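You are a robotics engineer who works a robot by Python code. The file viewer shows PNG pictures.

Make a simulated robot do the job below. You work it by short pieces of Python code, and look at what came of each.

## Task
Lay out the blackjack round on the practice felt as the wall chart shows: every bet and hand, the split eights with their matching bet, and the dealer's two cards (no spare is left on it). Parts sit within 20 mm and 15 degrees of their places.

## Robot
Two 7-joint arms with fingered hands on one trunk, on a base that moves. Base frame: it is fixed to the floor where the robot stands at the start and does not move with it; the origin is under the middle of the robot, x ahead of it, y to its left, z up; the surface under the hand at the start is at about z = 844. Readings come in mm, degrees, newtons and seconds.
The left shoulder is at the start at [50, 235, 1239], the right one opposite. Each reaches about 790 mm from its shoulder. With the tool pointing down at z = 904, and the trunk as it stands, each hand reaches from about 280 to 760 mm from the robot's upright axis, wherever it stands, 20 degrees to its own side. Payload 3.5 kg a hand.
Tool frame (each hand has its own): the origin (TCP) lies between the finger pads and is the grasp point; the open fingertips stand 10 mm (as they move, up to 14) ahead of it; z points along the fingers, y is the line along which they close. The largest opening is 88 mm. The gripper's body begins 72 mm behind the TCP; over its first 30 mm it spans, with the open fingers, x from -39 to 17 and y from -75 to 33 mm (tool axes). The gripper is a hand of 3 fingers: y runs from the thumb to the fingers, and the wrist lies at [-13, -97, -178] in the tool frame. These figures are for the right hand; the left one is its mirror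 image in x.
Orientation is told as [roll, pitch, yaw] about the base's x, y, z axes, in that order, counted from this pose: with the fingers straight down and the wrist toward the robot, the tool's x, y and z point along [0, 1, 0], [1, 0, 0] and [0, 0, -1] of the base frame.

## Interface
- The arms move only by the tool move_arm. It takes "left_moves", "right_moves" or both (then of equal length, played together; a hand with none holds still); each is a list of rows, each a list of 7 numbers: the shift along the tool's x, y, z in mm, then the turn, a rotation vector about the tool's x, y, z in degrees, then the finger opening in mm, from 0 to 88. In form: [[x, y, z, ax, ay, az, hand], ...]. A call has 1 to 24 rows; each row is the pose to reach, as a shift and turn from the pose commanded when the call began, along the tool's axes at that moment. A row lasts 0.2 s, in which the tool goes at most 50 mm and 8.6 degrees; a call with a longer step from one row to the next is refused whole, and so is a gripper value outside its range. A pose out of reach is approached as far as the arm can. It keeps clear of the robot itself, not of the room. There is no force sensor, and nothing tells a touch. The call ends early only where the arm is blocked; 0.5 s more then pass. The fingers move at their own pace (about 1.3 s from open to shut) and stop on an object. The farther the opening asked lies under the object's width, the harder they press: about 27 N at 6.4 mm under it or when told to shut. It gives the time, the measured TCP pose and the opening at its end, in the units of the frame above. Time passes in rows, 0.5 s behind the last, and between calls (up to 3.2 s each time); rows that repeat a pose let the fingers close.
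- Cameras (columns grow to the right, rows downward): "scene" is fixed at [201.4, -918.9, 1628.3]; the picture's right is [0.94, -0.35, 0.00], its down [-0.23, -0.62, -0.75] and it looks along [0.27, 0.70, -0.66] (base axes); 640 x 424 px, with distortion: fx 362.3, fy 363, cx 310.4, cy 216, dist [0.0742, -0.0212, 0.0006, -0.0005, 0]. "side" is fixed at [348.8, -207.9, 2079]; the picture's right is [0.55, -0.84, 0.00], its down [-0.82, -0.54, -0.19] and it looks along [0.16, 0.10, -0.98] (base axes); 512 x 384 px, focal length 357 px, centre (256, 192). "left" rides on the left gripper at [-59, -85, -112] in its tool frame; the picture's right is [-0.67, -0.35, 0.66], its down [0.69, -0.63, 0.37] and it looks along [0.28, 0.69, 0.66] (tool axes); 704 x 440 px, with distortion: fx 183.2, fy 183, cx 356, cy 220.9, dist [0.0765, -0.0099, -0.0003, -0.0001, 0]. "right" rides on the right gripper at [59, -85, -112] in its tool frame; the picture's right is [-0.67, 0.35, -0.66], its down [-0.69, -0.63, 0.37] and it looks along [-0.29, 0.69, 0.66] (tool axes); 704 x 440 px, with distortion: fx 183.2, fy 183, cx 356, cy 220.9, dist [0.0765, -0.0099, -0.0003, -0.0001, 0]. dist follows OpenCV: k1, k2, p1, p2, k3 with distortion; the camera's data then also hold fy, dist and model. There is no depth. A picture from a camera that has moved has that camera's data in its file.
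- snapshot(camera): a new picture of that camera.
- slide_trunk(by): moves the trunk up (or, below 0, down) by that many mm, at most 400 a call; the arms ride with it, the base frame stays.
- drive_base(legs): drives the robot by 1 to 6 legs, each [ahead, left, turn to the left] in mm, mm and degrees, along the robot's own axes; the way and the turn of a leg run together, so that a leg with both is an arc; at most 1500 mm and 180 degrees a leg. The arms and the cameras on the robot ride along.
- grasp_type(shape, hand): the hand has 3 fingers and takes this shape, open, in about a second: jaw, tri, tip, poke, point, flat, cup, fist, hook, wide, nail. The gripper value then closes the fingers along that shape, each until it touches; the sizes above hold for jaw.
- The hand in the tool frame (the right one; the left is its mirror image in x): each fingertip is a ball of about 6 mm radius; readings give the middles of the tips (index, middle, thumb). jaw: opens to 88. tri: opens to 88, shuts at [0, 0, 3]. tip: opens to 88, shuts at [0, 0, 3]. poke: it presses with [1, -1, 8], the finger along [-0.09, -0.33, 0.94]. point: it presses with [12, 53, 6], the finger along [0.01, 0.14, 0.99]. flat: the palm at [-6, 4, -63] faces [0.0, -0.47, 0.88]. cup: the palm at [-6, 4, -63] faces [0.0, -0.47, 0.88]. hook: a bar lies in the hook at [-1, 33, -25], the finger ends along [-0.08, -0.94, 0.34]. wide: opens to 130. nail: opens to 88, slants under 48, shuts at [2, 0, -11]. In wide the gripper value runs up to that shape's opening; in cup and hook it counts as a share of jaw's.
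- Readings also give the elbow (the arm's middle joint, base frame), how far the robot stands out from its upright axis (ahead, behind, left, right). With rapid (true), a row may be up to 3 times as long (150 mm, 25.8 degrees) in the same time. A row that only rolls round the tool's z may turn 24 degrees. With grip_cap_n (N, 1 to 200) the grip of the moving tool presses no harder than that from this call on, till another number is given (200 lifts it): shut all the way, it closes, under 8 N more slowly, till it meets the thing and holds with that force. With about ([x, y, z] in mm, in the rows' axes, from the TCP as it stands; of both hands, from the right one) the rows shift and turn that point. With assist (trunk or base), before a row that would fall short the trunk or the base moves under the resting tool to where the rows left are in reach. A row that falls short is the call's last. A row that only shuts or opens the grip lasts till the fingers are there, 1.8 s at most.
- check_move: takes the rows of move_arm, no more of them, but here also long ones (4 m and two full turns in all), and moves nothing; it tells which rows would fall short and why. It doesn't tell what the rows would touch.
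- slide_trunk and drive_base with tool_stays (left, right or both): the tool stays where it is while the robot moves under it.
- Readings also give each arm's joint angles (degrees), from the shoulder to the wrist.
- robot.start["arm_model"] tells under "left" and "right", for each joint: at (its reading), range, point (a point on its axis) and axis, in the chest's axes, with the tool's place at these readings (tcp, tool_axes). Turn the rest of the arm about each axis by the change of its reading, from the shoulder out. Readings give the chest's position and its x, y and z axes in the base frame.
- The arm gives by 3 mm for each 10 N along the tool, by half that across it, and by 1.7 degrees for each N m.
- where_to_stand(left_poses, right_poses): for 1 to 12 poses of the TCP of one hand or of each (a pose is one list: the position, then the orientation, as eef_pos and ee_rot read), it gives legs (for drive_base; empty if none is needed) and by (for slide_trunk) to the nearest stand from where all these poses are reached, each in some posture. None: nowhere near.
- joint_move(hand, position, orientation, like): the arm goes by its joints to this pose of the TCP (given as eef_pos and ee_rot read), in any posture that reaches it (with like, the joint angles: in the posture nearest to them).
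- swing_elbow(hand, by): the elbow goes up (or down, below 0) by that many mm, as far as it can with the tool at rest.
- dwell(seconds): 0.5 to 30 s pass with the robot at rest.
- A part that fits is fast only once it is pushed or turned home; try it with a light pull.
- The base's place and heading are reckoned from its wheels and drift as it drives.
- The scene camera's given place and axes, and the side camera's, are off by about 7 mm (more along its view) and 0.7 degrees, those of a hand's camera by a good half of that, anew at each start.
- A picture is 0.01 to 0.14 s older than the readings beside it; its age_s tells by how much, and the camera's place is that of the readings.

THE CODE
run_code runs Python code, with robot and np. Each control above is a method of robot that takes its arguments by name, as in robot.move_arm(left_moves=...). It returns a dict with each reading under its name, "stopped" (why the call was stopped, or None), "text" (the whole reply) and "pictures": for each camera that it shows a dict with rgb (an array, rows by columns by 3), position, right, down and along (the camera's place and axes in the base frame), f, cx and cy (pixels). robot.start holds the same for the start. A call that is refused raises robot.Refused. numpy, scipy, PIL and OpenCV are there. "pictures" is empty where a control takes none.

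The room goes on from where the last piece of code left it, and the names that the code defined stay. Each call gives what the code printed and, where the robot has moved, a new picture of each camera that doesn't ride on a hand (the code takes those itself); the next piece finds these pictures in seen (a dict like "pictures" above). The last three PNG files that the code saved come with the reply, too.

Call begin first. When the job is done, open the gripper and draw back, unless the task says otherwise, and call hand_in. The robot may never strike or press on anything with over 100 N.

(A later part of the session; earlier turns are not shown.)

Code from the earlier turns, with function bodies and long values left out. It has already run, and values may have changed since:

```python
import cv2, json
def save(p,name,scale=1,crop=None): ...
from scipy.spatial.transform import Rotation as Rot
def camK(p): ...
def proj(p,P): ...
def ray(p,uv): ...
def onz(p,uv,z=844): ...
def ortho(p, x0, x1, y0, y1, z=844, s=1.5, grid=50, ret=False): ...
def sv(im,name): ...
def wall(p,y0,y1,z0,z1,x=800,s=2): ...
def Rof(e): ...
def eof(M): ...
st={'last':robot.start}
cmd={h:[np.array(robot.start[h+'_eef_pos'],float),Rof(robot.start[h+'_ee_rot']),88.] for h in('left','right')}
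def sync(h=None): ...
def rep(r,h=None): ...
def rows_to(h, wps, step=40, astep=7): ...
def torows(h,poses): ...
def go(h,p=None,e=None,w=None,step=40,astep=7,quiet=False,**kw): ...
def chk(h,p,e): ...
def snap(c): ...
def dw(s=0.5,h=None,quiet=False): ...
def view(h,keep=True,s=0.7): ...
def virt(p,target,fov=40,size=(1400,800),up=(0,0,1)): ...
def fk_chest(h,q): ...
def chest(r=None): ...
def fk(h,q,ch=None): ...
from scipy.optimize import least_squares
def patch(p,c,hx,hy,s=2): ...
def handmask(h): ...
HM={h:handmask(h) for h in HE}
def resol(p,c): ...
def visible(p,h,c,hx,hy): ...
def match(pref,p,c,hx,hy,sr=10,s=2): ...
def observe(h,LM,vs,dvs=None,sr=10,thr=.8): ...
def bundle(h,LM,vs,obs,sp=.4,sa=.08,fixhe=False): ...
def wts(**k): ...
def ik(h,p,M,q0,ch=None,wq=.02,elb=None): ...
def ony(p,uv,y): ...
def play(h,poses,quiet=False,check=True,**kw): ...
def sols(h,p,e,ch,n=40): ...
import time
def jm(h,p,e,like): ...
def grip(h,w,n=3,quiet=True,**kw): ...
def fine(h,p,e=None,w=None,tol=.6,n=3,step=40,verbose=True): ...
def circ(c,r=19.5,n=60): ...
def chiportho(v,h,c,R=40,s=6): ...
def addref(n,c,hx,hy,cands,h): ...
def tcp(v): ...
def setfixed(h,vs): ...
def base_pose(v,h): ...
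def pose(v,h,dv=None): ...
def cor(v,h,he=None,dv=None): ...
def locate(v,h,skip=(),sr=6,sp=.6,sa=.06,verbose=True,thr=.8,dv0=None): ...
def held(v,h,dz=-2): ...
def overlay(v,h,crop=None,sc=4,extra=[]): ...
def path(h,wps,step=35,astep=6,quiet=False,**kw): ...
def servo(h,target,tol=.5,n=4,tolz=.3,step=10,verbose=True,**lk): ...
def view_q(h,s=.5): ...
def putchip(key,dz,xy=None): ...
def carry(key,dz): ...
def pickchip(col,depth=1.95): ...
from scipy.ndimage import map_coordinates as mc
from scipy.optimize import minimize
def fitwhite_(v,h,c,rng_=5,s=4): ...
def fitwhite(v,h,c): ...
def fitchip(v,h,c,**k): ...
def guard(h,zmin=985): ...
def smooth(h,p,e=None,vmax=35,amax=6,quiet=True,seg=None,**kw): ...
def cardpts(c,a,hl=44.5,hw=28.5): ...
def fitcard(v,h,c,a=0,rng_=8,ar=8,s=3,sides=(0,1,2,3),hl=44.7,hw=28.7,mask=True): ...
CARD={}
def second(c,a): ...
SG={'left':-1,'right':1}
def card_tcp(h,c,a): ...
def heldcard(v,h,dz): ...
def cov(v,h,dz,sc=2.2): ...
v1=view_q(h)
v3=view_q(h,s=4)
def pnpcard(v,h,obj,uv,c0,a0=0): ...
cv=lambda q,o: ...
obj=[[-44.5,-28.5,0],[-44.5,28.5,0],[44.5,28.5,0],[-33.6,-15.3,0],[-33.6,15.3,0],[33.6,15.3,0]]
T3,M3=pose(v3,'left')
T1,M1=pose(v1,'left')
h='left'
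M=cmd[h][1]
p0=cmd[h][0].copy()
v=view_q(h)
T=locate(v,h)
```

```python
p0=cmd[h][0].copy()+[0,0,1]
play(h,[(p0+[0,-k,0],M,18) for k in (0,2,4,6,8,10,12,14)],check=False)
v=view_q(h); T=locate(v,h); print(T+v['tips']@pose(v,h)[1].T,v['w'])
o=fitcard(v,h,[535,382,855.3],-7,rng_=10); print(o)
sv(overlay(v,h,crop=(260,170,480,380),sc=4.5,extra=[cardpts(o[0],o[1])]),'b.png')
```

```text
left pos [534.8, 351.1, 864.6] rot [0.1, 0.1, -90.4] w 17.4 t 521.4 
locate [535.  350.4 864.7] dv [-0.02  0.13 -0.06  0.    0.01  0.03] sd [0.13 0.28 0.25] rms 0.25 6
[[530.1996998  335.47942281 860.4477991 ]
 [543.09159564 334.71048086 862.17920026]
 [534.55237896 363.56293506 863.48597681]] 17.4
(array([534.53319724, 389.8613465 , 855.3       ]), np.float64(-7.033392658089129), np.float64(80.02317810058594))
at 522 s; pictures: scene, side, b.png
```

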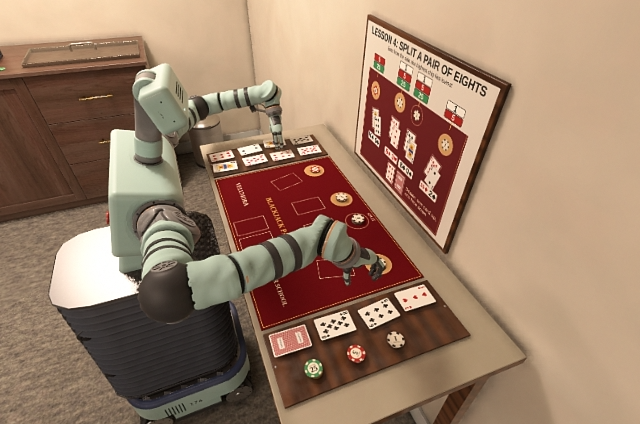

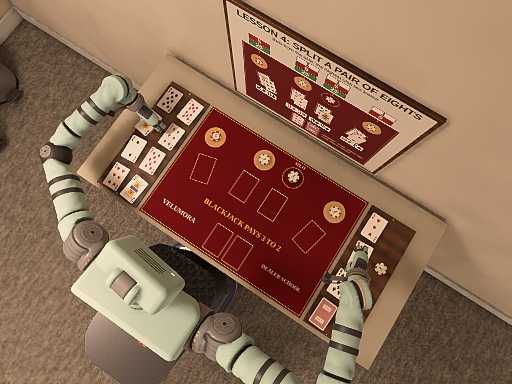

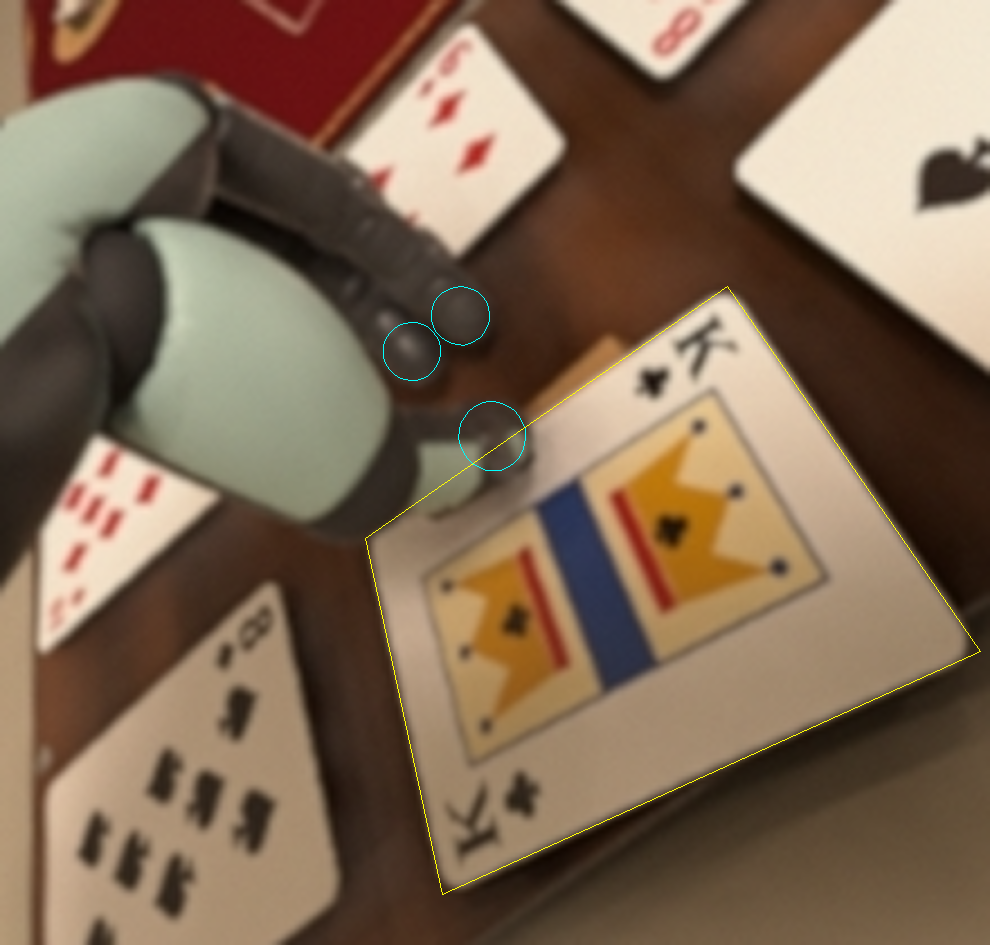

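```python
go(h,cmd[h][0]+[0,0,18],step=5)
grip(h,68)
go(h,[535,386.5,880],[0,0,-97],step=15)
v=view_q(h); T=locate(v,h); o=fitcard(v,h,[534.5,389.9,855.3],-7); print(o,v['tips'].tolist())
T,e=card_tcp(h,o[0],o[1]); tg=T+Rof(e)@[0,2.5,0]; tg[2]=856.8
go(h,cmd[h][0]+tg+[0,0,4]-pose(v,h)[0],e,step=7,quiet=True)
v=servo(h,tg,tol=1,tolz=.6,n=3)
o=fitcard(v,h,o[0],o[1]); print(o)
ims=[overlay(v,h,crop=(260,170,480,380),sc=3,extra=[cardpts(o[0],o[1])])]
go(h,cmd[h][0]+[0,-17,0],step=2.5,check=False)
v=view_q(h); T=locate(v,h); o=fitcard(v,h,[535,376,855.3],-7,rng_=8,ar=14); print(o)
ims.append(overlay(v,h,crop=(260,170,480,380),sc=3,extra=[cardpts(o[0],o[1])])); sv(np.hstack(ims),'a.png')
```

```text
left pos [534.0, 350.3, 877.4] rot [0.2, -0.4, -90.5] w 17.7 t 523.1 
grip 68 -> 67.2 [[-5.0, 40.8, 3.4], [8.3, 39.8, 3.9], [0.0, -41.3, 2.4]] [534.1 350.3 877. ]
left pos [533.8, 388.3, 877.4] rot [0.2, -0.3, -97.0] w 67.2 t 525.4 
locate [534.9 386.5 878.3] dv [ 0.38 -1.19  0.43 -0.03 -0.03  0.05] sd [0.19 0.19 0.24] rms 0.1 6
(array([534.574328  , 390.08946208, 855.3       ]), np.float64(-6.701561476587994), np.float64(69.13829803466797)) [[-5.0, 40.8, 3.4], [8.3, 39.8, 3.9], [0.0, -41.3, 2.4]]
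  servo [533.12 387.12 860.22] err [-0.16  0.34 -3.42] cmd [533.  387.5 862.5]
  servo [533.15 386.98 856.71] err [-0.19  0.48  0.09] cmd [532.9 387.8 859. ]
(array([534.76573276, 389.98388807, 855.3       ]), np.float64(-7.089784841679051), np.float64(61.221988677978516))
left pos [532.9, 370.7, 855.8] rot [0.1, -0.3, -97.1] w 67.2 t 530.1 
locate [533.7 369.9 857.5] dv [ 0.18 -1.01  0.94 -0.02 -0.01  0.05] sd [0.18 0.32 0.26] rms 0.09 5
(array([533.37341983, 375.47550474, 855.3       ]), np.float64(-6.8408191684315405), np.float64(65.98484802246094))
at 531 s; pictures: scene, side, a.png
```

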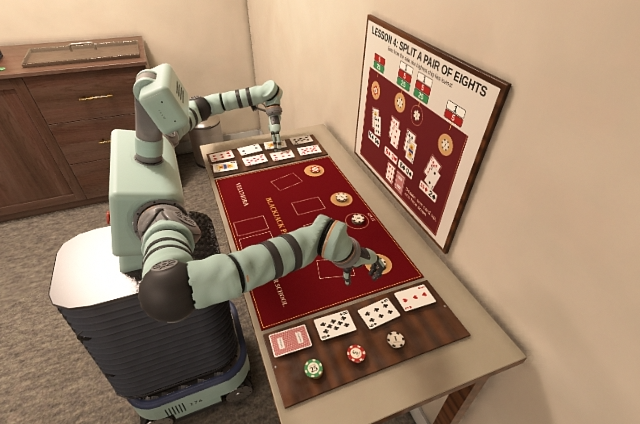

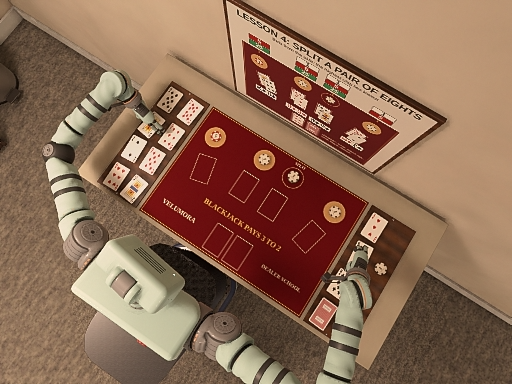

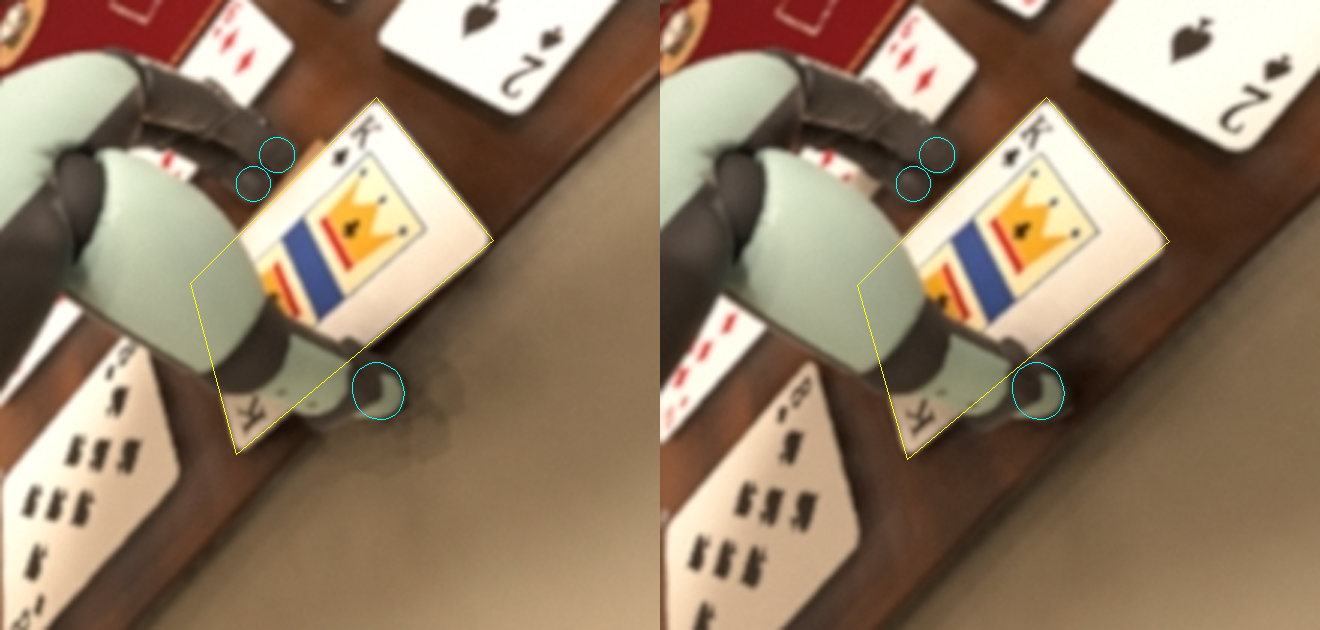

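```python
CARD['K']=(o[0],o[1])
T,e=card_tcp(h,o[0],o[1]); tg=T.copy(); tg[2]=858.1
go(h,cmd[h][0]+tg-pose(v,h)[0],e,step=4,quiet=True)
v=servo(h,tg,tol=.8,tolz=.4,n=4); dz=855.3-pose(v,h)[0][2]
ims=[]
for w in (61,57.5,54):
    grip(h,w,n=2); v=view_q(h); locate(v,h,verbose=False); hp=heldcard(v,h,dz); print(hp,v['w']); ims.append(cov(v,h,dz))
    if hp[2]<45: break
sv(np.hstack(ims),'a.png')
```

```text
servo [532.58 375.35 857.4 ] err [-0.53 -0.01  0.7 ] cmd [531.2 376.2 859.7]
  servo [531.72 375.48 858.3 ] err [ 0.33 -0.15 -0.2 ] cmd [530.6 376.2 860.4]
grip 61 -> 65.0 [[-4.9, 35.3, 4.0], [9.3, 38.0, 3.8], [0.6, -37.6, 2.6]] [531.7 376.2 857.8]
(array([ 1.81, -0.21,  3.  ]), np.float64(-0.3), 57) 65.0
grip 57.5 -> 64.3 [[-4.9, 35.3, 4.0], [9.3, 36.7, 3.9], [0.6, -37.6, 2.6]] [531.7 376.2 857.8]
(array([ 1.81, -0.19,  3.  ]), np.float64(-0.3), 62) 64.3
grip 54 -> 53.1 [[-5.0, 31.2, 3.7], [8.7, 31.8, 4.3], [-0.3, -34.0, 2.8]] [531.7 376.2 857.8]
(array([ 3.16, -1.5 ,  3.  ]), np.float64(-3.8), 31) 53.2
at 544 s; pictures: scene, side, a.png
```

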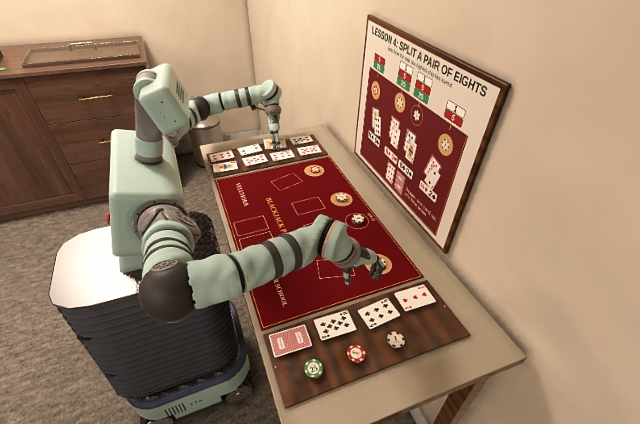

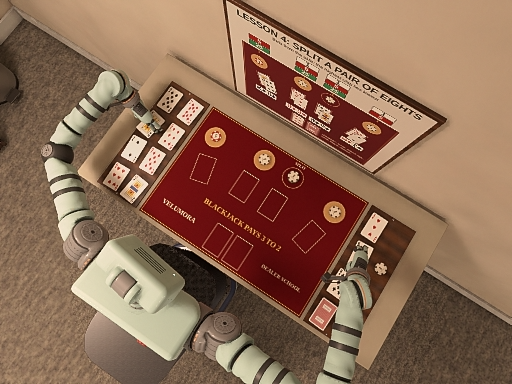

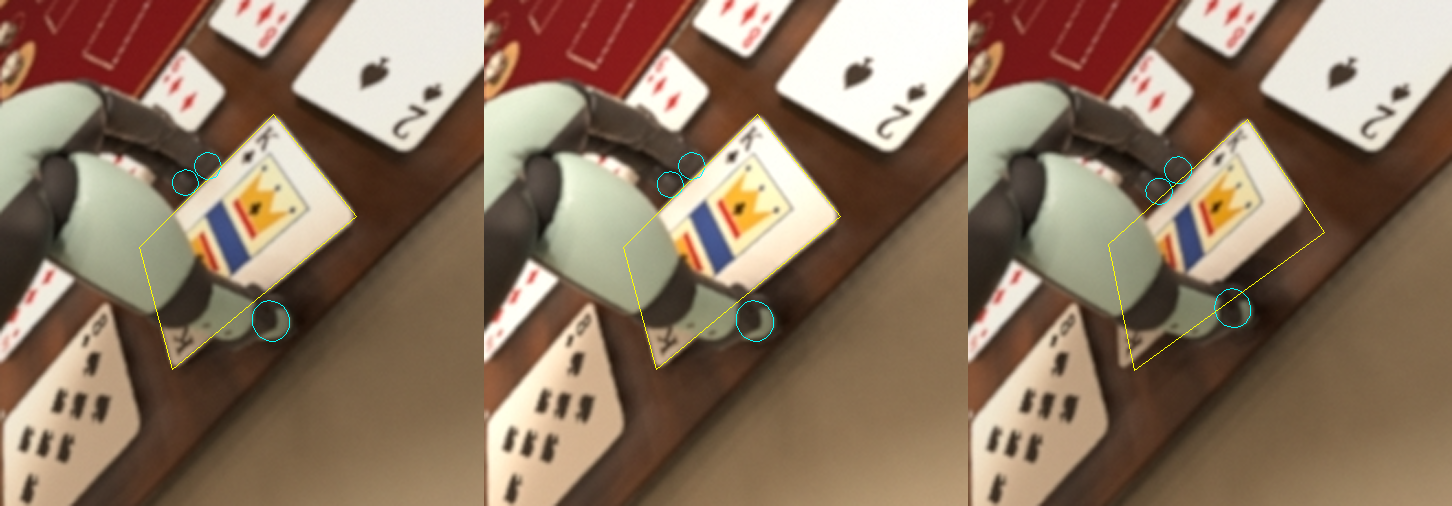

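```python
save(v,'b.png',6,(300,190,440,340))
T1,M1=pose(v,'left'); print(T1,T1+v['tips']@M1.T)
```

```text
[531.7198184  375.48266165 858.2927764 ] [[522.94998926 344.09375737 854.67106616]
 [536.49911363 342.83285449 854.22234283]
 [536.43949664 408.13257841 855.19316793]]
at 544 s; pictures: b.png
```

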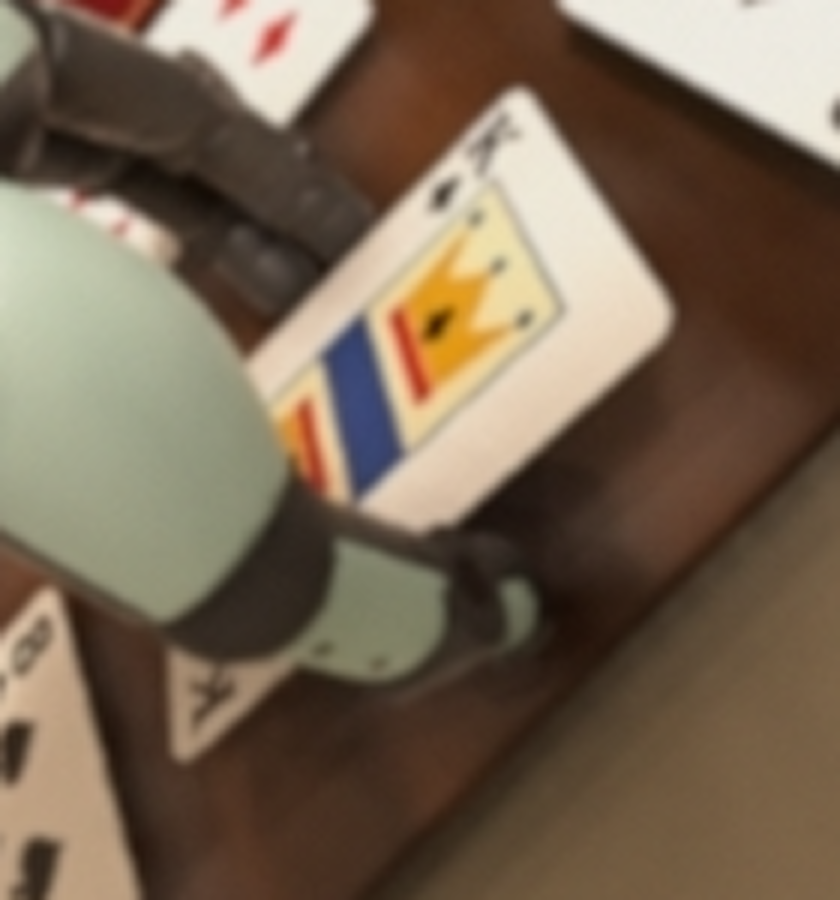

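```python
cv6=lambda q,o:(np.array(q)+.5)/6-.5+o
x=pnpcard(v,'left',[[-44.5,-28.5,0],[-44.5,28.5,0],[44.5,28.5,0],[-33.6,-15.3,0],[-33.6,15.3,0]],cv6([(520,79),(682,315),(177,770),(492,178),(565,310)],(300,190)),[533,375,857],-7)
cs=x[:3]+Rot.from_euler('xyz',x[3:],degrees=True).apply([[0,28.5,0],[0,-28.5,0]]); print((cs-T1)@M1)
```

```text
pose [533.4 376.7 860.   14.5   2.   -7.1] cost [np.float64(0.24), np.float64(0.24), np.float64(0.24)]
[[581.2 398.5 865.6]
 [573.9 343.8 851.4]
 [485.7 354.8 854.4]
 [492.9 409.5 868.7]]
[[  1.86810583 -28.91458719  -9.04546171]
 [  1.24851186  26.17373255   5.57962401]]
at 544 s; pictures: none, as the robot has not moved
```

```python
def card6(v,h,x0,rng_=3,verbose=True):
    # 6-dof edge fit of the card in the tool frame. x=(centre xyz, rotvec deg) ; card axes: long along tool x, width along tool y
    p=cor(v,h); T,M=pose(v,h); g=cv2.GaussianBlur(v['rgb'][...,1].astype(np.float32),(0,0),.8)
    sg=-SG[h]   # far end along +x for left, -x for right
    tl=np.linspace(-41,41,42); tw=np.linspace(-25,25,26); hl,hw=44.7,28.7
    P=np.vstack([np.c_[np.full(26,hl),tw],np.c_[np.full(26,-hl),tw],np.c_[tl,np.full(42,hw)],np.c_[tl,np.full(42,-hw)]])
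    N=np.vstack([np.tile([1,0],(26,1)),np.tile([-1,0],(26,1)),np.tile([0,1],(42,1)),np.tile([0,-1],(42,1))])
    P=np.c_[P,np.zeros(len(P))]; N=np.c_[N,np.zeros(len(N))]
    def W(x,Q): return T+(x[:3]+Rot.from_rotvec(x[3:],degrees=True).apply(Q))@M.T
    def sc(x,d):
        u=proj(p,W(x,P)); n=proj(p,W(x,P+N))-u; n/=np.linalg.norm(n,axis=1,keepdims=True)
        a=u-d*n; b=u+d*n; ga=mc(g,a.T[::-1],order=1); gb=mc(g,b.T[::-1],order=1)
        ok=1-mc(HM[h].astype(np.float32),u.T[::-1],order=1)
        return -np.mean(ok*np.clip(ga-gb,0,110))
    best=None
    for tilt in (0,-10,10,-20,20):
        x=np.array(x0,float)+[0,0,-abs(tilt)*.3,tilt,0,0]
        for d in (4,2,1.3):
            x=minimize(lambda x:sc(x,d),x,method='Nelder-Mead',options=dict(maxfev=350,xatol=.05,fatol=.02,initial_simplex=x+np.r_[np.zeros((1,6)),np.diag([1,1,1,2,1.5,1.5])*d*.6])).x
        s=-sc(x,1.3)
        if best is None or s>best[0]: best=(s,x)
    s,x=best; ed=x[:3]+Rot.from_rotvec(x[3:],degrees=True).apply([[0,28.5,0],[0,-28.5,0]])
    if verbose: print('card6',np.round(x,1),'score',round(s),'finger edge',np.round(ed[0,1:],1),'thumb edge',np.round(ed[1,1:],1),'w',v['w'])
    return x,W(x,np.array([[hl,hw,0],[hl,-hw,0],[-hl,-hw,0],[-hl,hw,0]]))
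crp={'left':(280,170,460,360),'right':(252,170,432,360)}
x,E=card6(v,h,[1.3,0,2.5,0,0,0]); ims=[overlay(v,h,crop=crp[h],sc=2.6,extra=[E])]
go(h,cmd[h][0]+[0,0,4],step=2,check=False)
for s in (.5,4):
    v=view_q(h,s); x,E=card6(v,h,[1.3,0,2.5,0,0,0]); ims.append(overlay(v,h,crop=crp[h],sc=2.6,extra=[E]))
sv(np.hstack(ims),'a.png')
```

```text
card6 [  6.5  41.   59.8 -13.4 -21.1   8.3] score 64 finger edge [68.5 52.6] thumb edge [13.6 67. ] w 53.2
left pos [530.7, 377.1, 861.9] rot [0.1, -0.3, -97.1] w 53.9 t 544.8 
card6 [  2.4  38.1  69.6  -9.8 -30.8  13.2] score 70 finger edge [65.4 63.3] thumb edge [10.7 75.9] w 54.3
card6 [ -2.   29.2  51.3 -19.  -33.5  13.6] score 64 finger edge [55.4 40.7] thumb edge [ 3.  61.8] w 54.3
at 549 s; pictures: scene, side, a.png
```

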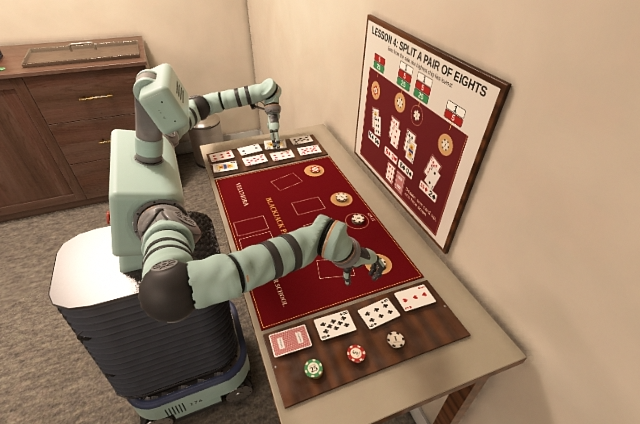

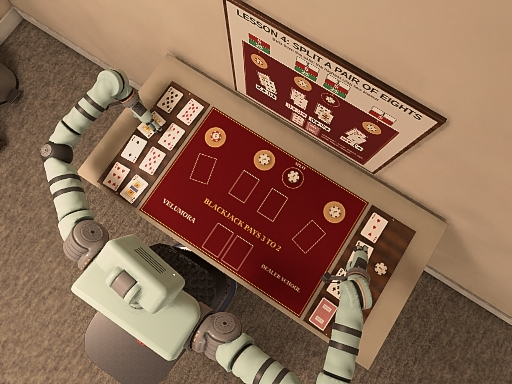

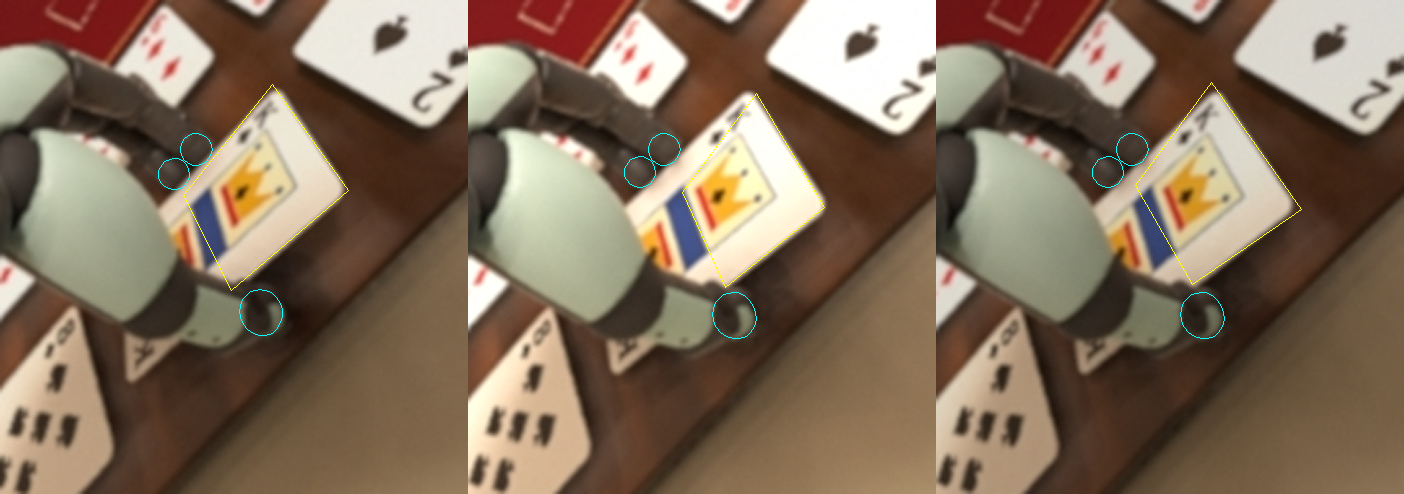

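```python
def card6(v,h,verbose=True,x0=None,tilts=(0,-12,12,-24,24),zs=(2,-8)):
    p=cor(v,h); T,M=pose(v,h); im=v['rgb'].astype(np.float32)
    g=cv2.GaussianBlur(np.minimum(im[...,0],im[...,1]*1.15),(0,0),.8)
    tl=np.linspace(-41,41,42); tw=np.linspace(-25,25,26); hl,hw=44.7,28.7
    P=np.vstack([np.c_[np.full(26,hl),tw],np.c_[np.full(26,-hl),tw],np.c_[tl,np.full(42,hw)],np.c_[tl,np.full(42,-hw)]])
    N=np.vstack([np.tile([1,0],(26,1)),np.tile([-1,0],(26,1)),np.tile([0,1],(42,1)),np.tile([0,-1],(42,1))])
    P=np.c_[P,np.zeros(len(P))]; N=np.c_[N,np.zeros(len(N))]; PN=np.vstack([P,P+N]); n0=len(P)
    notteal=cv2.GaussianBlur(((im[...,0]-im[...,1])>-4).astype(np.float32),(0,0),1)
    K,dd,Rm,cc=camK(p)
    def pj(X):
        q=(X-cc)@Rm.T; a=q[:,:2]/q[:,2:]; r2=(a*a).sum(1,keepdims=True)
        return a*(1+dd[0]*r2+dd[1]*r2*r2)*[K[0,0],K[1,1]]+K[:2,2]
    def W(x,Q): return T+(x[:3]+Q@Rot.from_rotvec(x[3:],degrees=True).as_matrix().T)@M.T
    xm=np.array([-1.3*SG[h],-.3,-2,0,0,0]) if x0 is None else np.array(x0,float)
    def sc(x,d):
        uu=pj(W(x,PN)); u=uu[:n0]; n=uu[n0:]-u; n/=np.linalg.norm(n,axis=1,keepdims=True)
        a=u-d*n; b=u+d*n; ga=mc(g,a.T[::-1],order=1); gb=mc(g,b.T[::-1],order=1)
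        return -np.mean(mc(notteal,a.T[::-1],order=1)*np.clip(ga-gb,0,110))+np.sum(((x-xm)/[3,6,14,40,15,8])**2)
    best=None
    for tilt in tilts:
      for z in zs:
        x=xm.copy(); x[2]=z; x[3]=tilt
        for d in (3,1.3):
            x=minimize(lambda x:sc(x,d),x,method='Nelder-Mead',options=dict(maxfev=300,xatol=.05,fatol=.02,initial_simplex=x+np.r_[np.zeros((1,6)),np.diag([1,1,1,2,1.5,1.5])*d*.6])).x
        s=-sc(x,1.3)
        if best is None or s>best[0]: best=(s,x)
    s,x=best; ed=x[:3]+Rot.from_rotvec(x[3:],degrees=True).apply([[0,28.5,0],[0,-28.5,0]])
    if verbose: print('t',v['t'],'card6',np.round(x,1),'score',round(s),'finger edge',np.round(ed[0,1:],1),'thumb edge',np.round(ed[1,1:],1),'w',v['w'])
    return x,W(x,np.array([[hl,hw,0],[hl,-hw,0],[-hl,-hw,0],[-hl,hw,0]])),s
t=time.time(); locate(v,h); x,E,s=card6(v,h); print(time.time()-t, E); im=overlay(v,h,crop=crp[h],sc=4,extra=[E])
grip(h,68); go(h,cmd[h][0]+[0,0,20],step=6)
v=view_q(h); locate(v,h); o=fitcard(v,h,*CARD['K']); print(o); CARD['K']=(o[0],o[1])
sv(np.hstack([im,overlay(v,h,crop=crp[h],sc=4,extra=[cardpts(o[0],o[1])])]),'a.png')
```

```text
locate [531.1 375.9 862.7] dv [ 0.06 -0.47  0.15  0.   -0.01  0.09] sd [0.2  0.3  0.25] rms 0.08 5
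t 549.3 card6 [ 2.2  0.6  4.2  7.8 -1.3  2.2] score 67 finger edge [28.8  8. ] thumb edge [-27.6   0.3] w 54.3
1.9823389053344727 [[572.78215746 339.87743549 853.86659936]
 [581.9194131  396.05981888 861.27000104]
 [493.65938221 410.16932075 863.12712335]
 [484.52212656 353.98693736 855.72372167]]
grip 68 -> 69.4 [[-4.7, 39.4, 3.8], [9.3, 39.8, 4.2], [0.2, -40.7, 3.5]] [530.6 377.1 861.9]
left pos [531.8, 375.6, 881.5] rot [0.1, -0.3, -97.1] w 69.4 t 551.5 
locate [531.6 375.7 883.2] dv [-0.25 -0.99  0.83 -0.02 -0.    0.08] sd [0.19 0.2  0.23] rms 0.13 6
(array([533.6057391 , 374.70837885, 855.3       ]), np.float64(-9.582537271051708), np.float64(70.54698181152344))
at 552 s; pictures: scene, side, a.png
```

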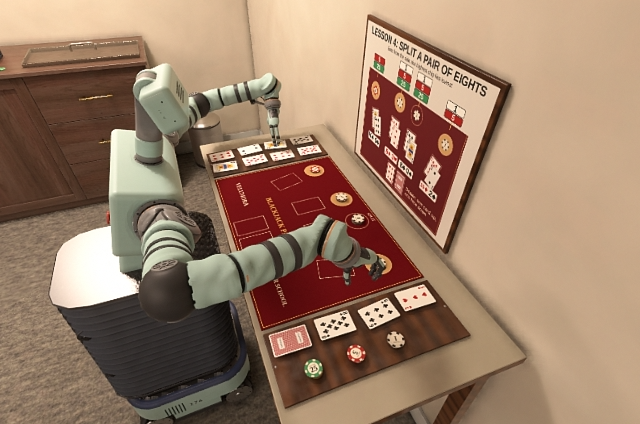

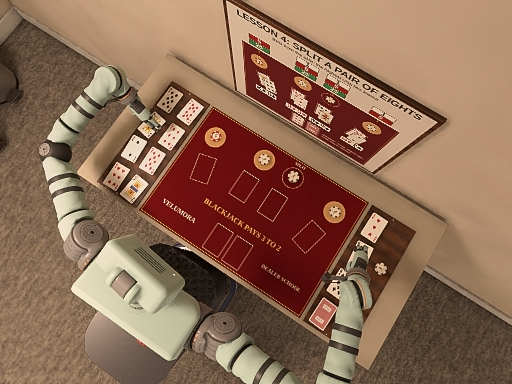

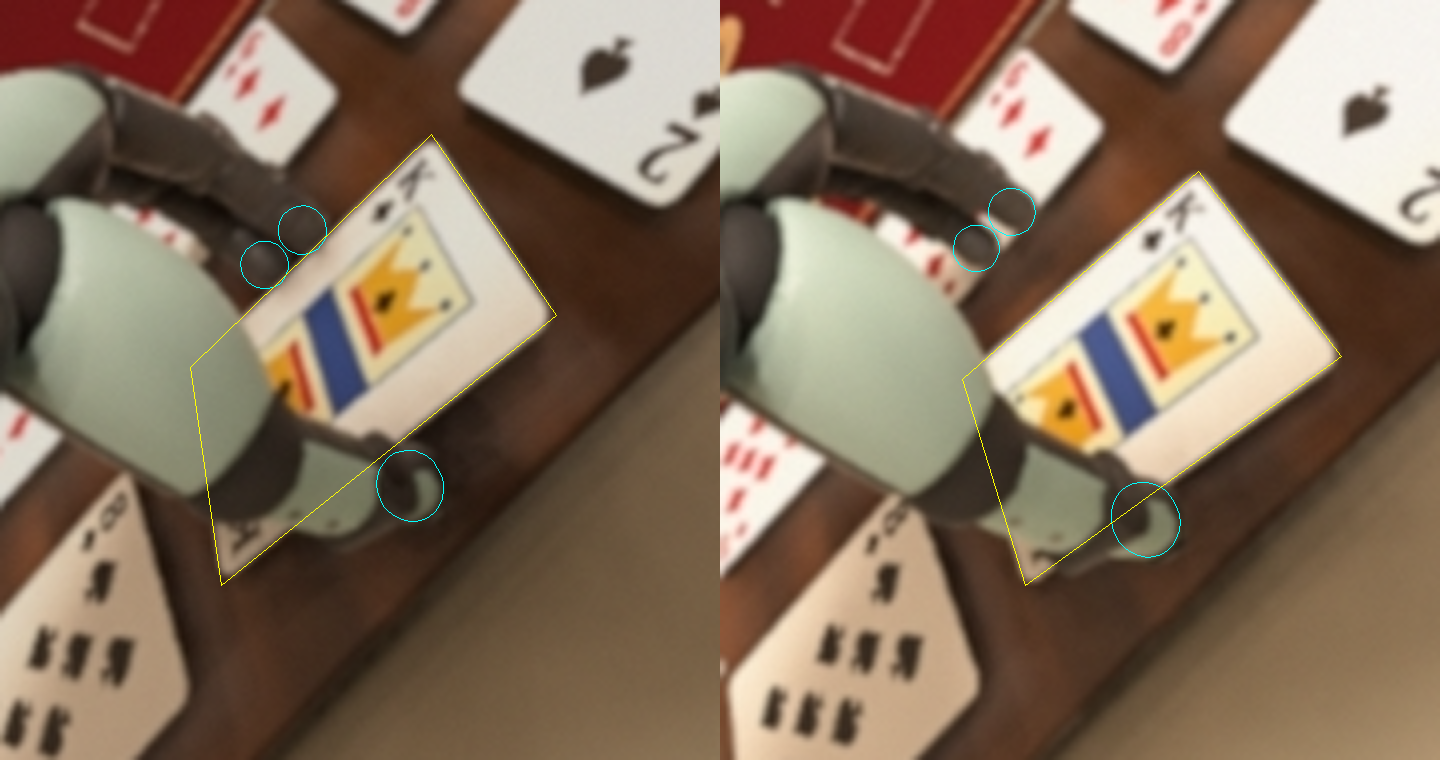

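```python
smooth('left',[540,330,930],[0,0,-90])
smooth('left',[560,60,960],[0,0,-90],quiet=False)
grip('left',54)
print(st['last']['right_joint angles'],st['last']['right_elbow'])
r=robot.swing_elbow(hand='right',by=-120); st['last']=r; print(r['right_joint angles'],r['right_elbow'])
cmd['right'][2]=20
print(chk('right',[590,-110,975],[0,-45,0]))
```

```text
left [560.8, 60.9, 959.1] [0.4, -0.1, -90.2] w 69.4 q [90.7, 48.4, -44.7, 86.6, 133.5, -97.2, -3.4] elbow [391.3, 358.1, 1032.8]
grip 54 -> 54.8 [[-5.3, 32.2, 3.8], [9.2, 32.9, 4.4], [-0.7, -32.2, 3.4]] [560.9  60.8 959. ]
[58.7, 120.1, -44.4, 111.2, 116.4, -54.0, 34.8] [118.2, -511.0, 1170.8]
[160.3, 120.4, -134.7, 111.3, 106.3, -73.5, 42.2] [124.9, -530.7, 1099.5]
every row is in reach
right fingertips at the last pose, as now bent (base frame): [[613.0, -104.0, 994.0], [613.0, -119.0, 994.0], [568.0, -109.0, 950.0]]
at 561 s; pictures: scene, side
```

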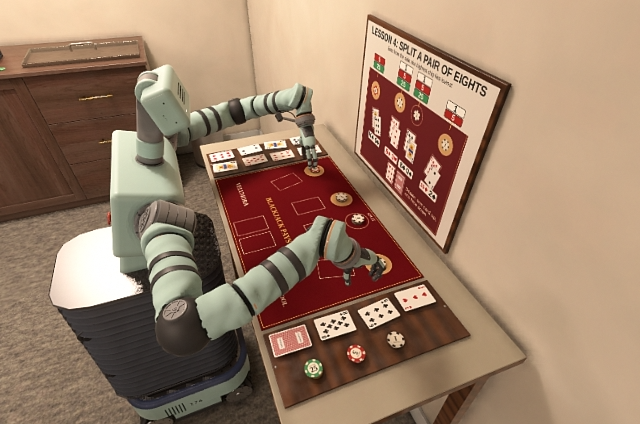

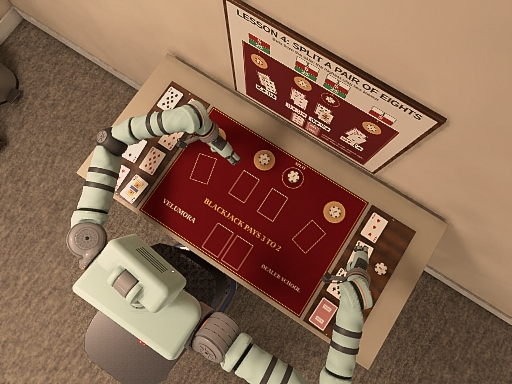

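```python
smooth('left',[560,80,975],[0,0,-42],quiet=False)
smooth('right',[580,-250,990],[0,-20,10],quiet=False)
smooth('right',[600,-50,985],[0,-42,30],quiet=False)
def profile(w):
    grip('left',w,n=2); v=view_q('right'); r=st['last']; T=np.array(r['left_eef_pos']); M=Rof(r['left_ee_rot']); p=cor(v,'right'); s=5
    Y,Z=np.meshgrid(np.arange(-60,60,1/s),np.arange(-75,20,1/s)); P=T+np.stack([np.full_like(Y,-3),Y,Z],-1)@M.T
    uv=proj(p,P).astype(np.float32); im=cv2.remap(p['rgb'],uv[...,0],uv[...,1],cv2.INTER_CUBIC)
    for y in range(-60,60,10):
        for z in range(-70,20,10): cv2.drawMarker(im,((y+60)*s,(z+75)*s),(0,255,255) if y and z else (255,0,0),0,5,1)
    for t in r['left_fingertips']: cv2.circle(im,(int((t[1]+60)*s),int((t[2]+75)*s)),6*s,(0,255,0),1)
    return im,v
ims=[profile(w) for w in (54,46)]
sv(np.hstack([i[0] for i in ims]),'a.png'); save(ims[0][1],'b.png',2)
```

```text
left [560.2, 79.2, 973.9] [-0.1, -0.3, -41.9] w 55.0 q [96.3, 60.4, -53.2, 106.5, 106.8, -85.6, 52.3] elbow [363.9, 401.4, 1074.9]
right [579.9, -249.4, 989.0] [-0.3, -20.1, 10.5] w 18.9 q [140.7, 93.4, -118.8, 124.4, 68.5, -48.0, 82.5] elbow [225.0, -487.0, 1178.1]
right [600.7, -48.4, 983.3] [-0.4, -42.1, 30.4] w 18.9 q [115.7, 67.9, -97.9, 123.4, 19.1, -52.4, 120.5] elbow [342.0, -410.7, 1145.5]
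grip 54 -> 55.0 [[-5.3, 32.2, 3.8], [9.2, 32.9, 4.4], [0.0, -34.2, 2.8]] [559.7  81.9 975.7]
grip 46 -> 45.3 [[-4.7, 28.5, 3.2], [9.7, 28.5, 4.5], [0.6, -29.5, 3.2]] [560.7  80.6 975.7]
at 572 s; pictures: scene, side, a.png, b.png
```

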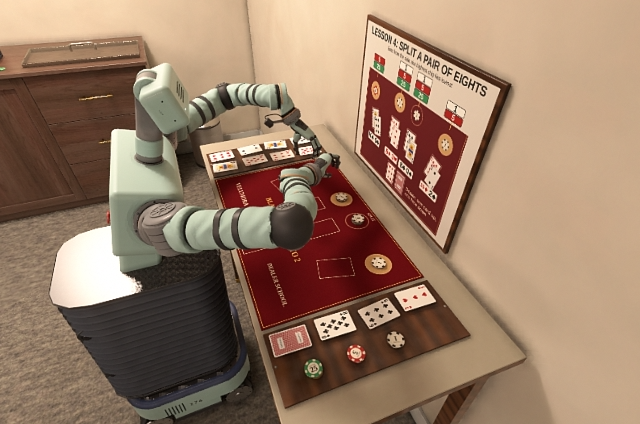

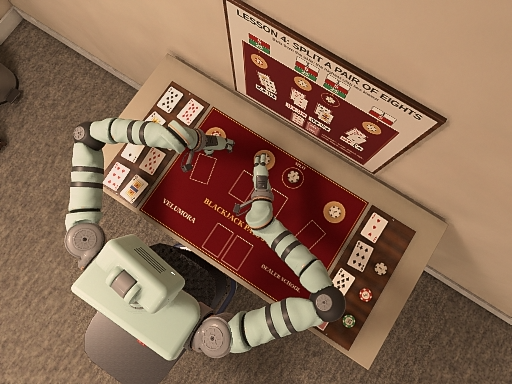

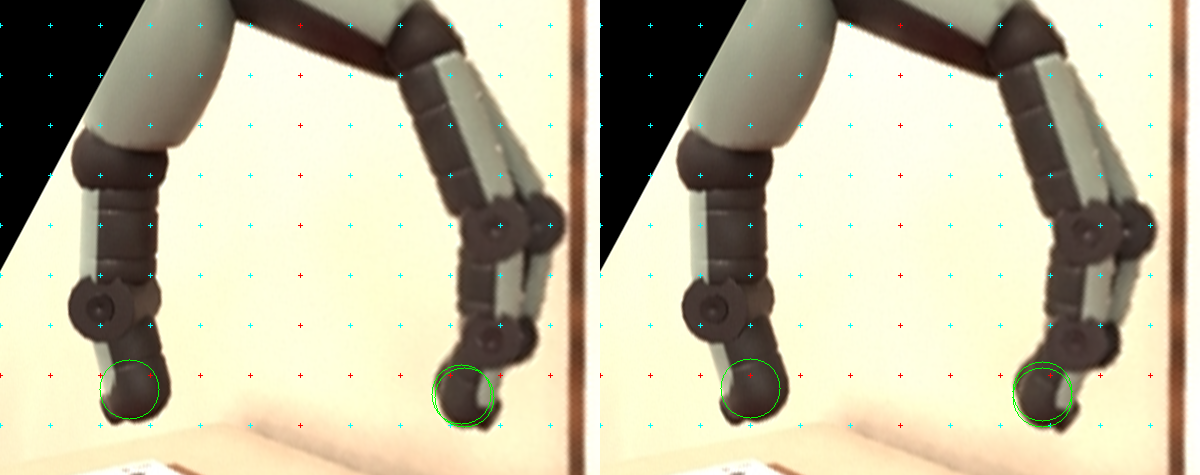

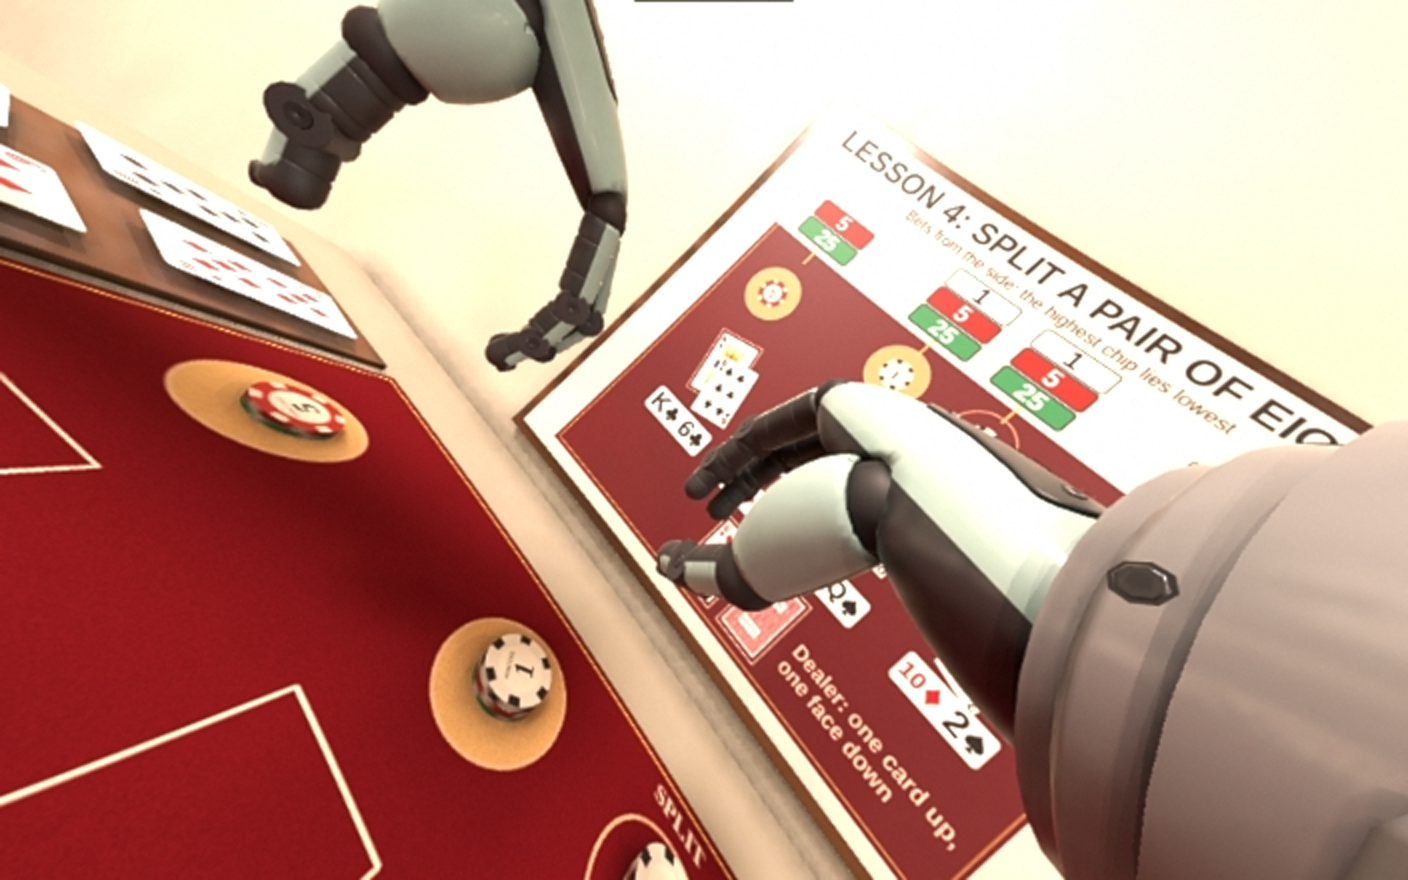

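```python
smooth('right',[580,-250,1000],[0,-20,10])
smooth('right',[560,-430,990],[0,0,0],quiet=False)
h='left'; cmd[h][2]=68
smooth(h,[550,200,930],[0,0,-90])
T,e=card_tcp(h,*CARD['K'])
smooth(h,T*[1,1,0]+[0,0,900],e,quiet=False)
smooth(h,T*[1,1,0]+[0,0,875],e,vmax=15)
v=view_q(h); locate(v,h); o=fitcard(v,h,*CARD['K']); print(o)
T,e=card_tcp(h,o[0],o[1]); tg=T.copy(); tg[2]=855.3
go(h,cmd[h][0]+tg+[0,0,3]-pose(v,h)[0],e,step=6,quiet=True)
v=servo(h,tg,tol=.8,tolz=.4,n=3); print(v['tips'].tolist())
```

```text
right [560.6, -428.9, 991.1] [-0.3, -0.2, 0.4] w 18.9 q [142.0, 104.2, -119.4, 101.0, 112.6, -65.9, 41.0] elbow [179.9, -510.5, 1154.5]
left [532.4, 373.9, 898.2] [0.3, -0.2, -99.4] w 68.9 q [66.7, 78.4, -35.2, 75.3, 162.6, -120.1, -41.5] elbow [271.2, 495.1, 1025.1]
locate [531.7 374.5 873.4] dv [ 0.6   0.18  0.12 -0.06 -0.02 -0.01] sd [0.16 0.17 0.22] rms 0.08 6
(array([533.39630933, 374.93055741, 855.3       ]), np.float64(-9.137644408694447), np.float64(64.62244415283203))
  servo [532.82 374.66 858.06] err [-0.76  0.18 -2.76] cmd [532.7 374.9 859.9]
  servo [531.74 374.73 856.54] err [ 0.32  0.11 -1.24] cmd [531.9 375.1 857.1]
  servo [532.14 375.07 855.79] err [-0.08 -0.23 -0.49] cmd [532.2 375.2 856.1]
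  servo [531.73 374.65 856.11] err [ 0.33  0.19 -0.81] cmd [532.1 375.  855.7]
[[-5.1, 39.5, 3.3], [9.2, 40.4, 3.7], [0.0, -40.6, 3.2]]
at 588 s; pictures: scene, side
```

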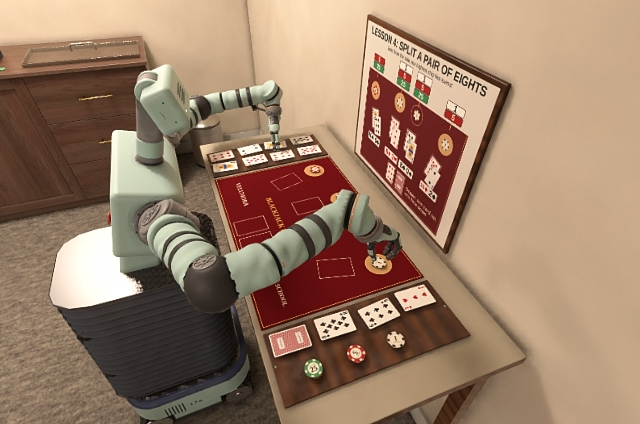

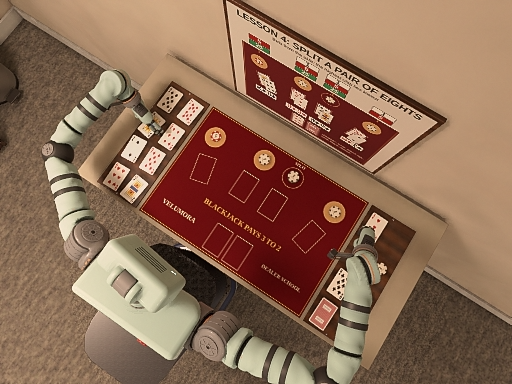

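```python
ims=[]
for w in (61,58,55,52):
    grip(h,w,n=2,grip_cap_n=4); v=view_q(h); x,E,s=card6(v,h); ims.append(overlay(v,h,crop=crp[h],sc=2.1,extra=[E]))
    if abs(x[3])>14: break
sv(np.hstack(ims),'a.png')
```

```text
grip 61 -> 56.9 [[-4.7, 35.0, 3.8], [8.9, 34.4, 2.5], [0.0, -33.2, 2.4]] [530.5 374.8 855.7]
t 589.3 card6 [ 0.8  0.3 -0.3  0.8 -0.6  0. ] score 71 finger edge [28.8  0.1] thumb edge [-28.2  -0.7] w 59.2
grip 58 -> 57.0 [[-5.2, 34.0, 2.4], [8.9, 34.4, 2.5], [-0.3, -36.1, 2.3]] [530.6 374.8 855.7]
t 590.7 card6 [ 0.7 -0.3 -0.3  0.5 -0.4  1. ] score 71 finger edge [28.2 -0.1] thumb edge [-28.8  -0.6] w 58.2
grip 55 -> 51.9 [[-4.5, 31.8, 3.1], [9.3, 32.5, 2.4], [-0.2, -32.4, 1.5]] [530.6 374.9 855.8]
t 592.1 card6 [-0.   2.5 -4.4 -7.6 -1.3  2.4] score 69 finger edge [30.7 -8.1] thumb edge [-25.8  -0.6] w 52.0
grip 52 -> 52.7 [[-5.2, 31.4, 3.1], [9.3, 32.5, 2.4], [0.1, -33.2, 2.1]] [530.6 374.7 855.9]
t 593.2 card6 [-0.1  1.9 -3.2 -8.6  2.   2.7] score 69 finger edge [30.  -7.4] thumb edge [-26.3   1.1] w 52.4
at 593 s; pictures: scene, side, a.png
```

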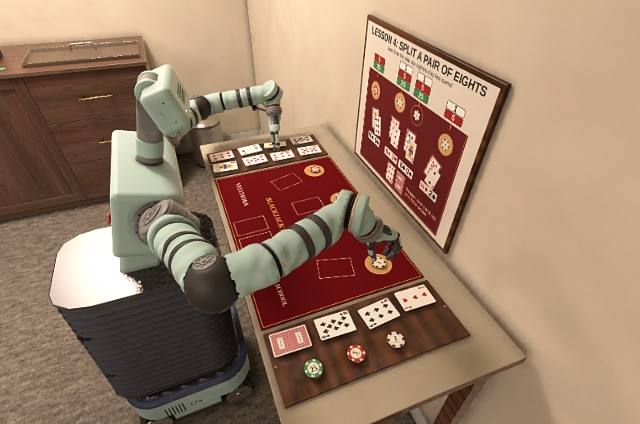

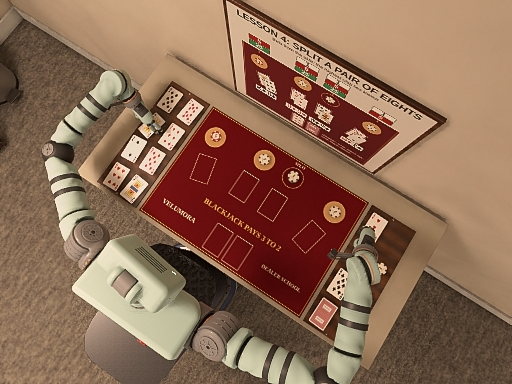

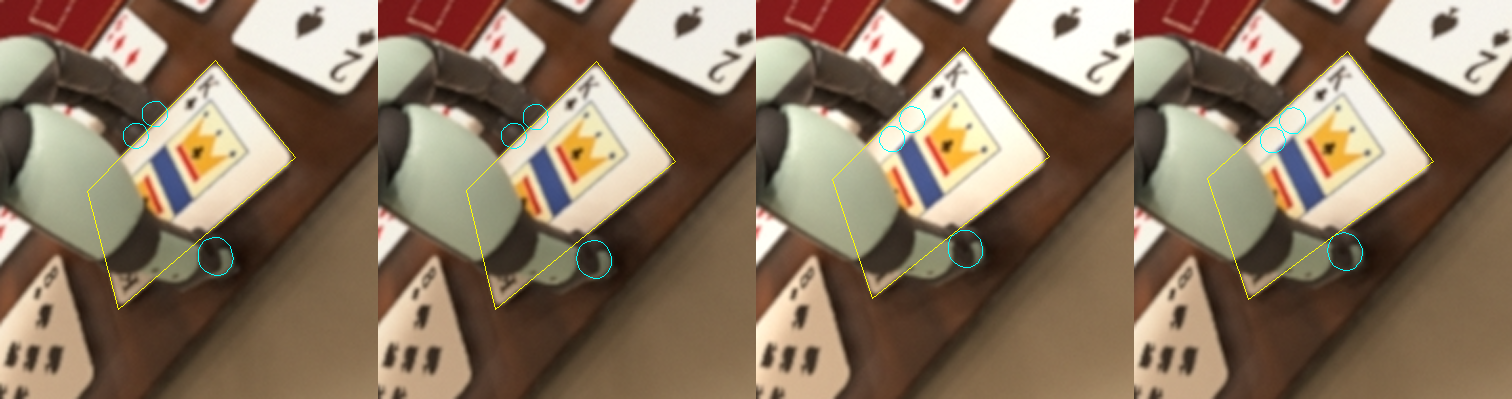

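```python
def tiltx(h,deg,about):
    p0,M0,w=cmd[h]; M=M0@Rot.from_rotvec([deg,0,0],degrees=True).as_matrix(); a=np.array(about,float)
    return p0+M0@a-M@a,M
p,M=tiltx(h,-1.6,[0,32,3]); print((p+M@[0,-33,2])-(cmd[h][0]+cmd[h][1]@[0,-33,2]))
go(h,p,M,check=False)
ims=[]
v=view_q(h); locate(v,h); x,E,s=card6(v,h); ims.append(overlay(v,h,crop=crp[h],sc=2.6,extra=[E]))
grip(h,48.5,n=2); 
for s_ in (.5,2):
    v=view_q(h,s_); x,E,s=card6(v,h); ims.append(overlay(v,h,crop=crp[h],sc=2.6,extra=[E]))
sv(np.hstack(ims),'a.png')
```

```text
[ 4.09581169e-04  2.54638654e-03 -1.81529640e+00]
left pos [532.3, 375.4, 855.9] rot [0.4, -1.7, -99.3] w 51.8 t 593.6 
locate [532.2 374.3 856.8] dv [ 0.05 -1.35  0.78 -0.01  0.01  0.02] sd [0.19 0.38 0.28] rms 0.03 3
t 594.1 card6 [-0.1  2.3 -2.9 -9.7  3.   2.2] score 70 finger edge [30.4 -7.6] thumb edge [-25.8   1.9] w 51.7
grip 48.5 -> 46.5 [[-5.8, 27.1, 3.2], [8.7, 28.4, 3.8], [0.1, -30.7, 1.3]] [532.3 376.1 855.6]
t 595.5 card6 [ -0.7   1.7  -6.3 -17.    3.2   3.5] score 67 finger edge [ 28.9 -14.6] thumb edge [-25.5   1.9] w 47.6
t 597.5 card6 [ -0.3   2.1  -5.6 -17.1   3.6   3.3] score 67 finger edge [ 29.3 -13.9] thumb edge [-25.1   2.7] w 47.6
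at 597 s; pictures: scene, side, a.png
```

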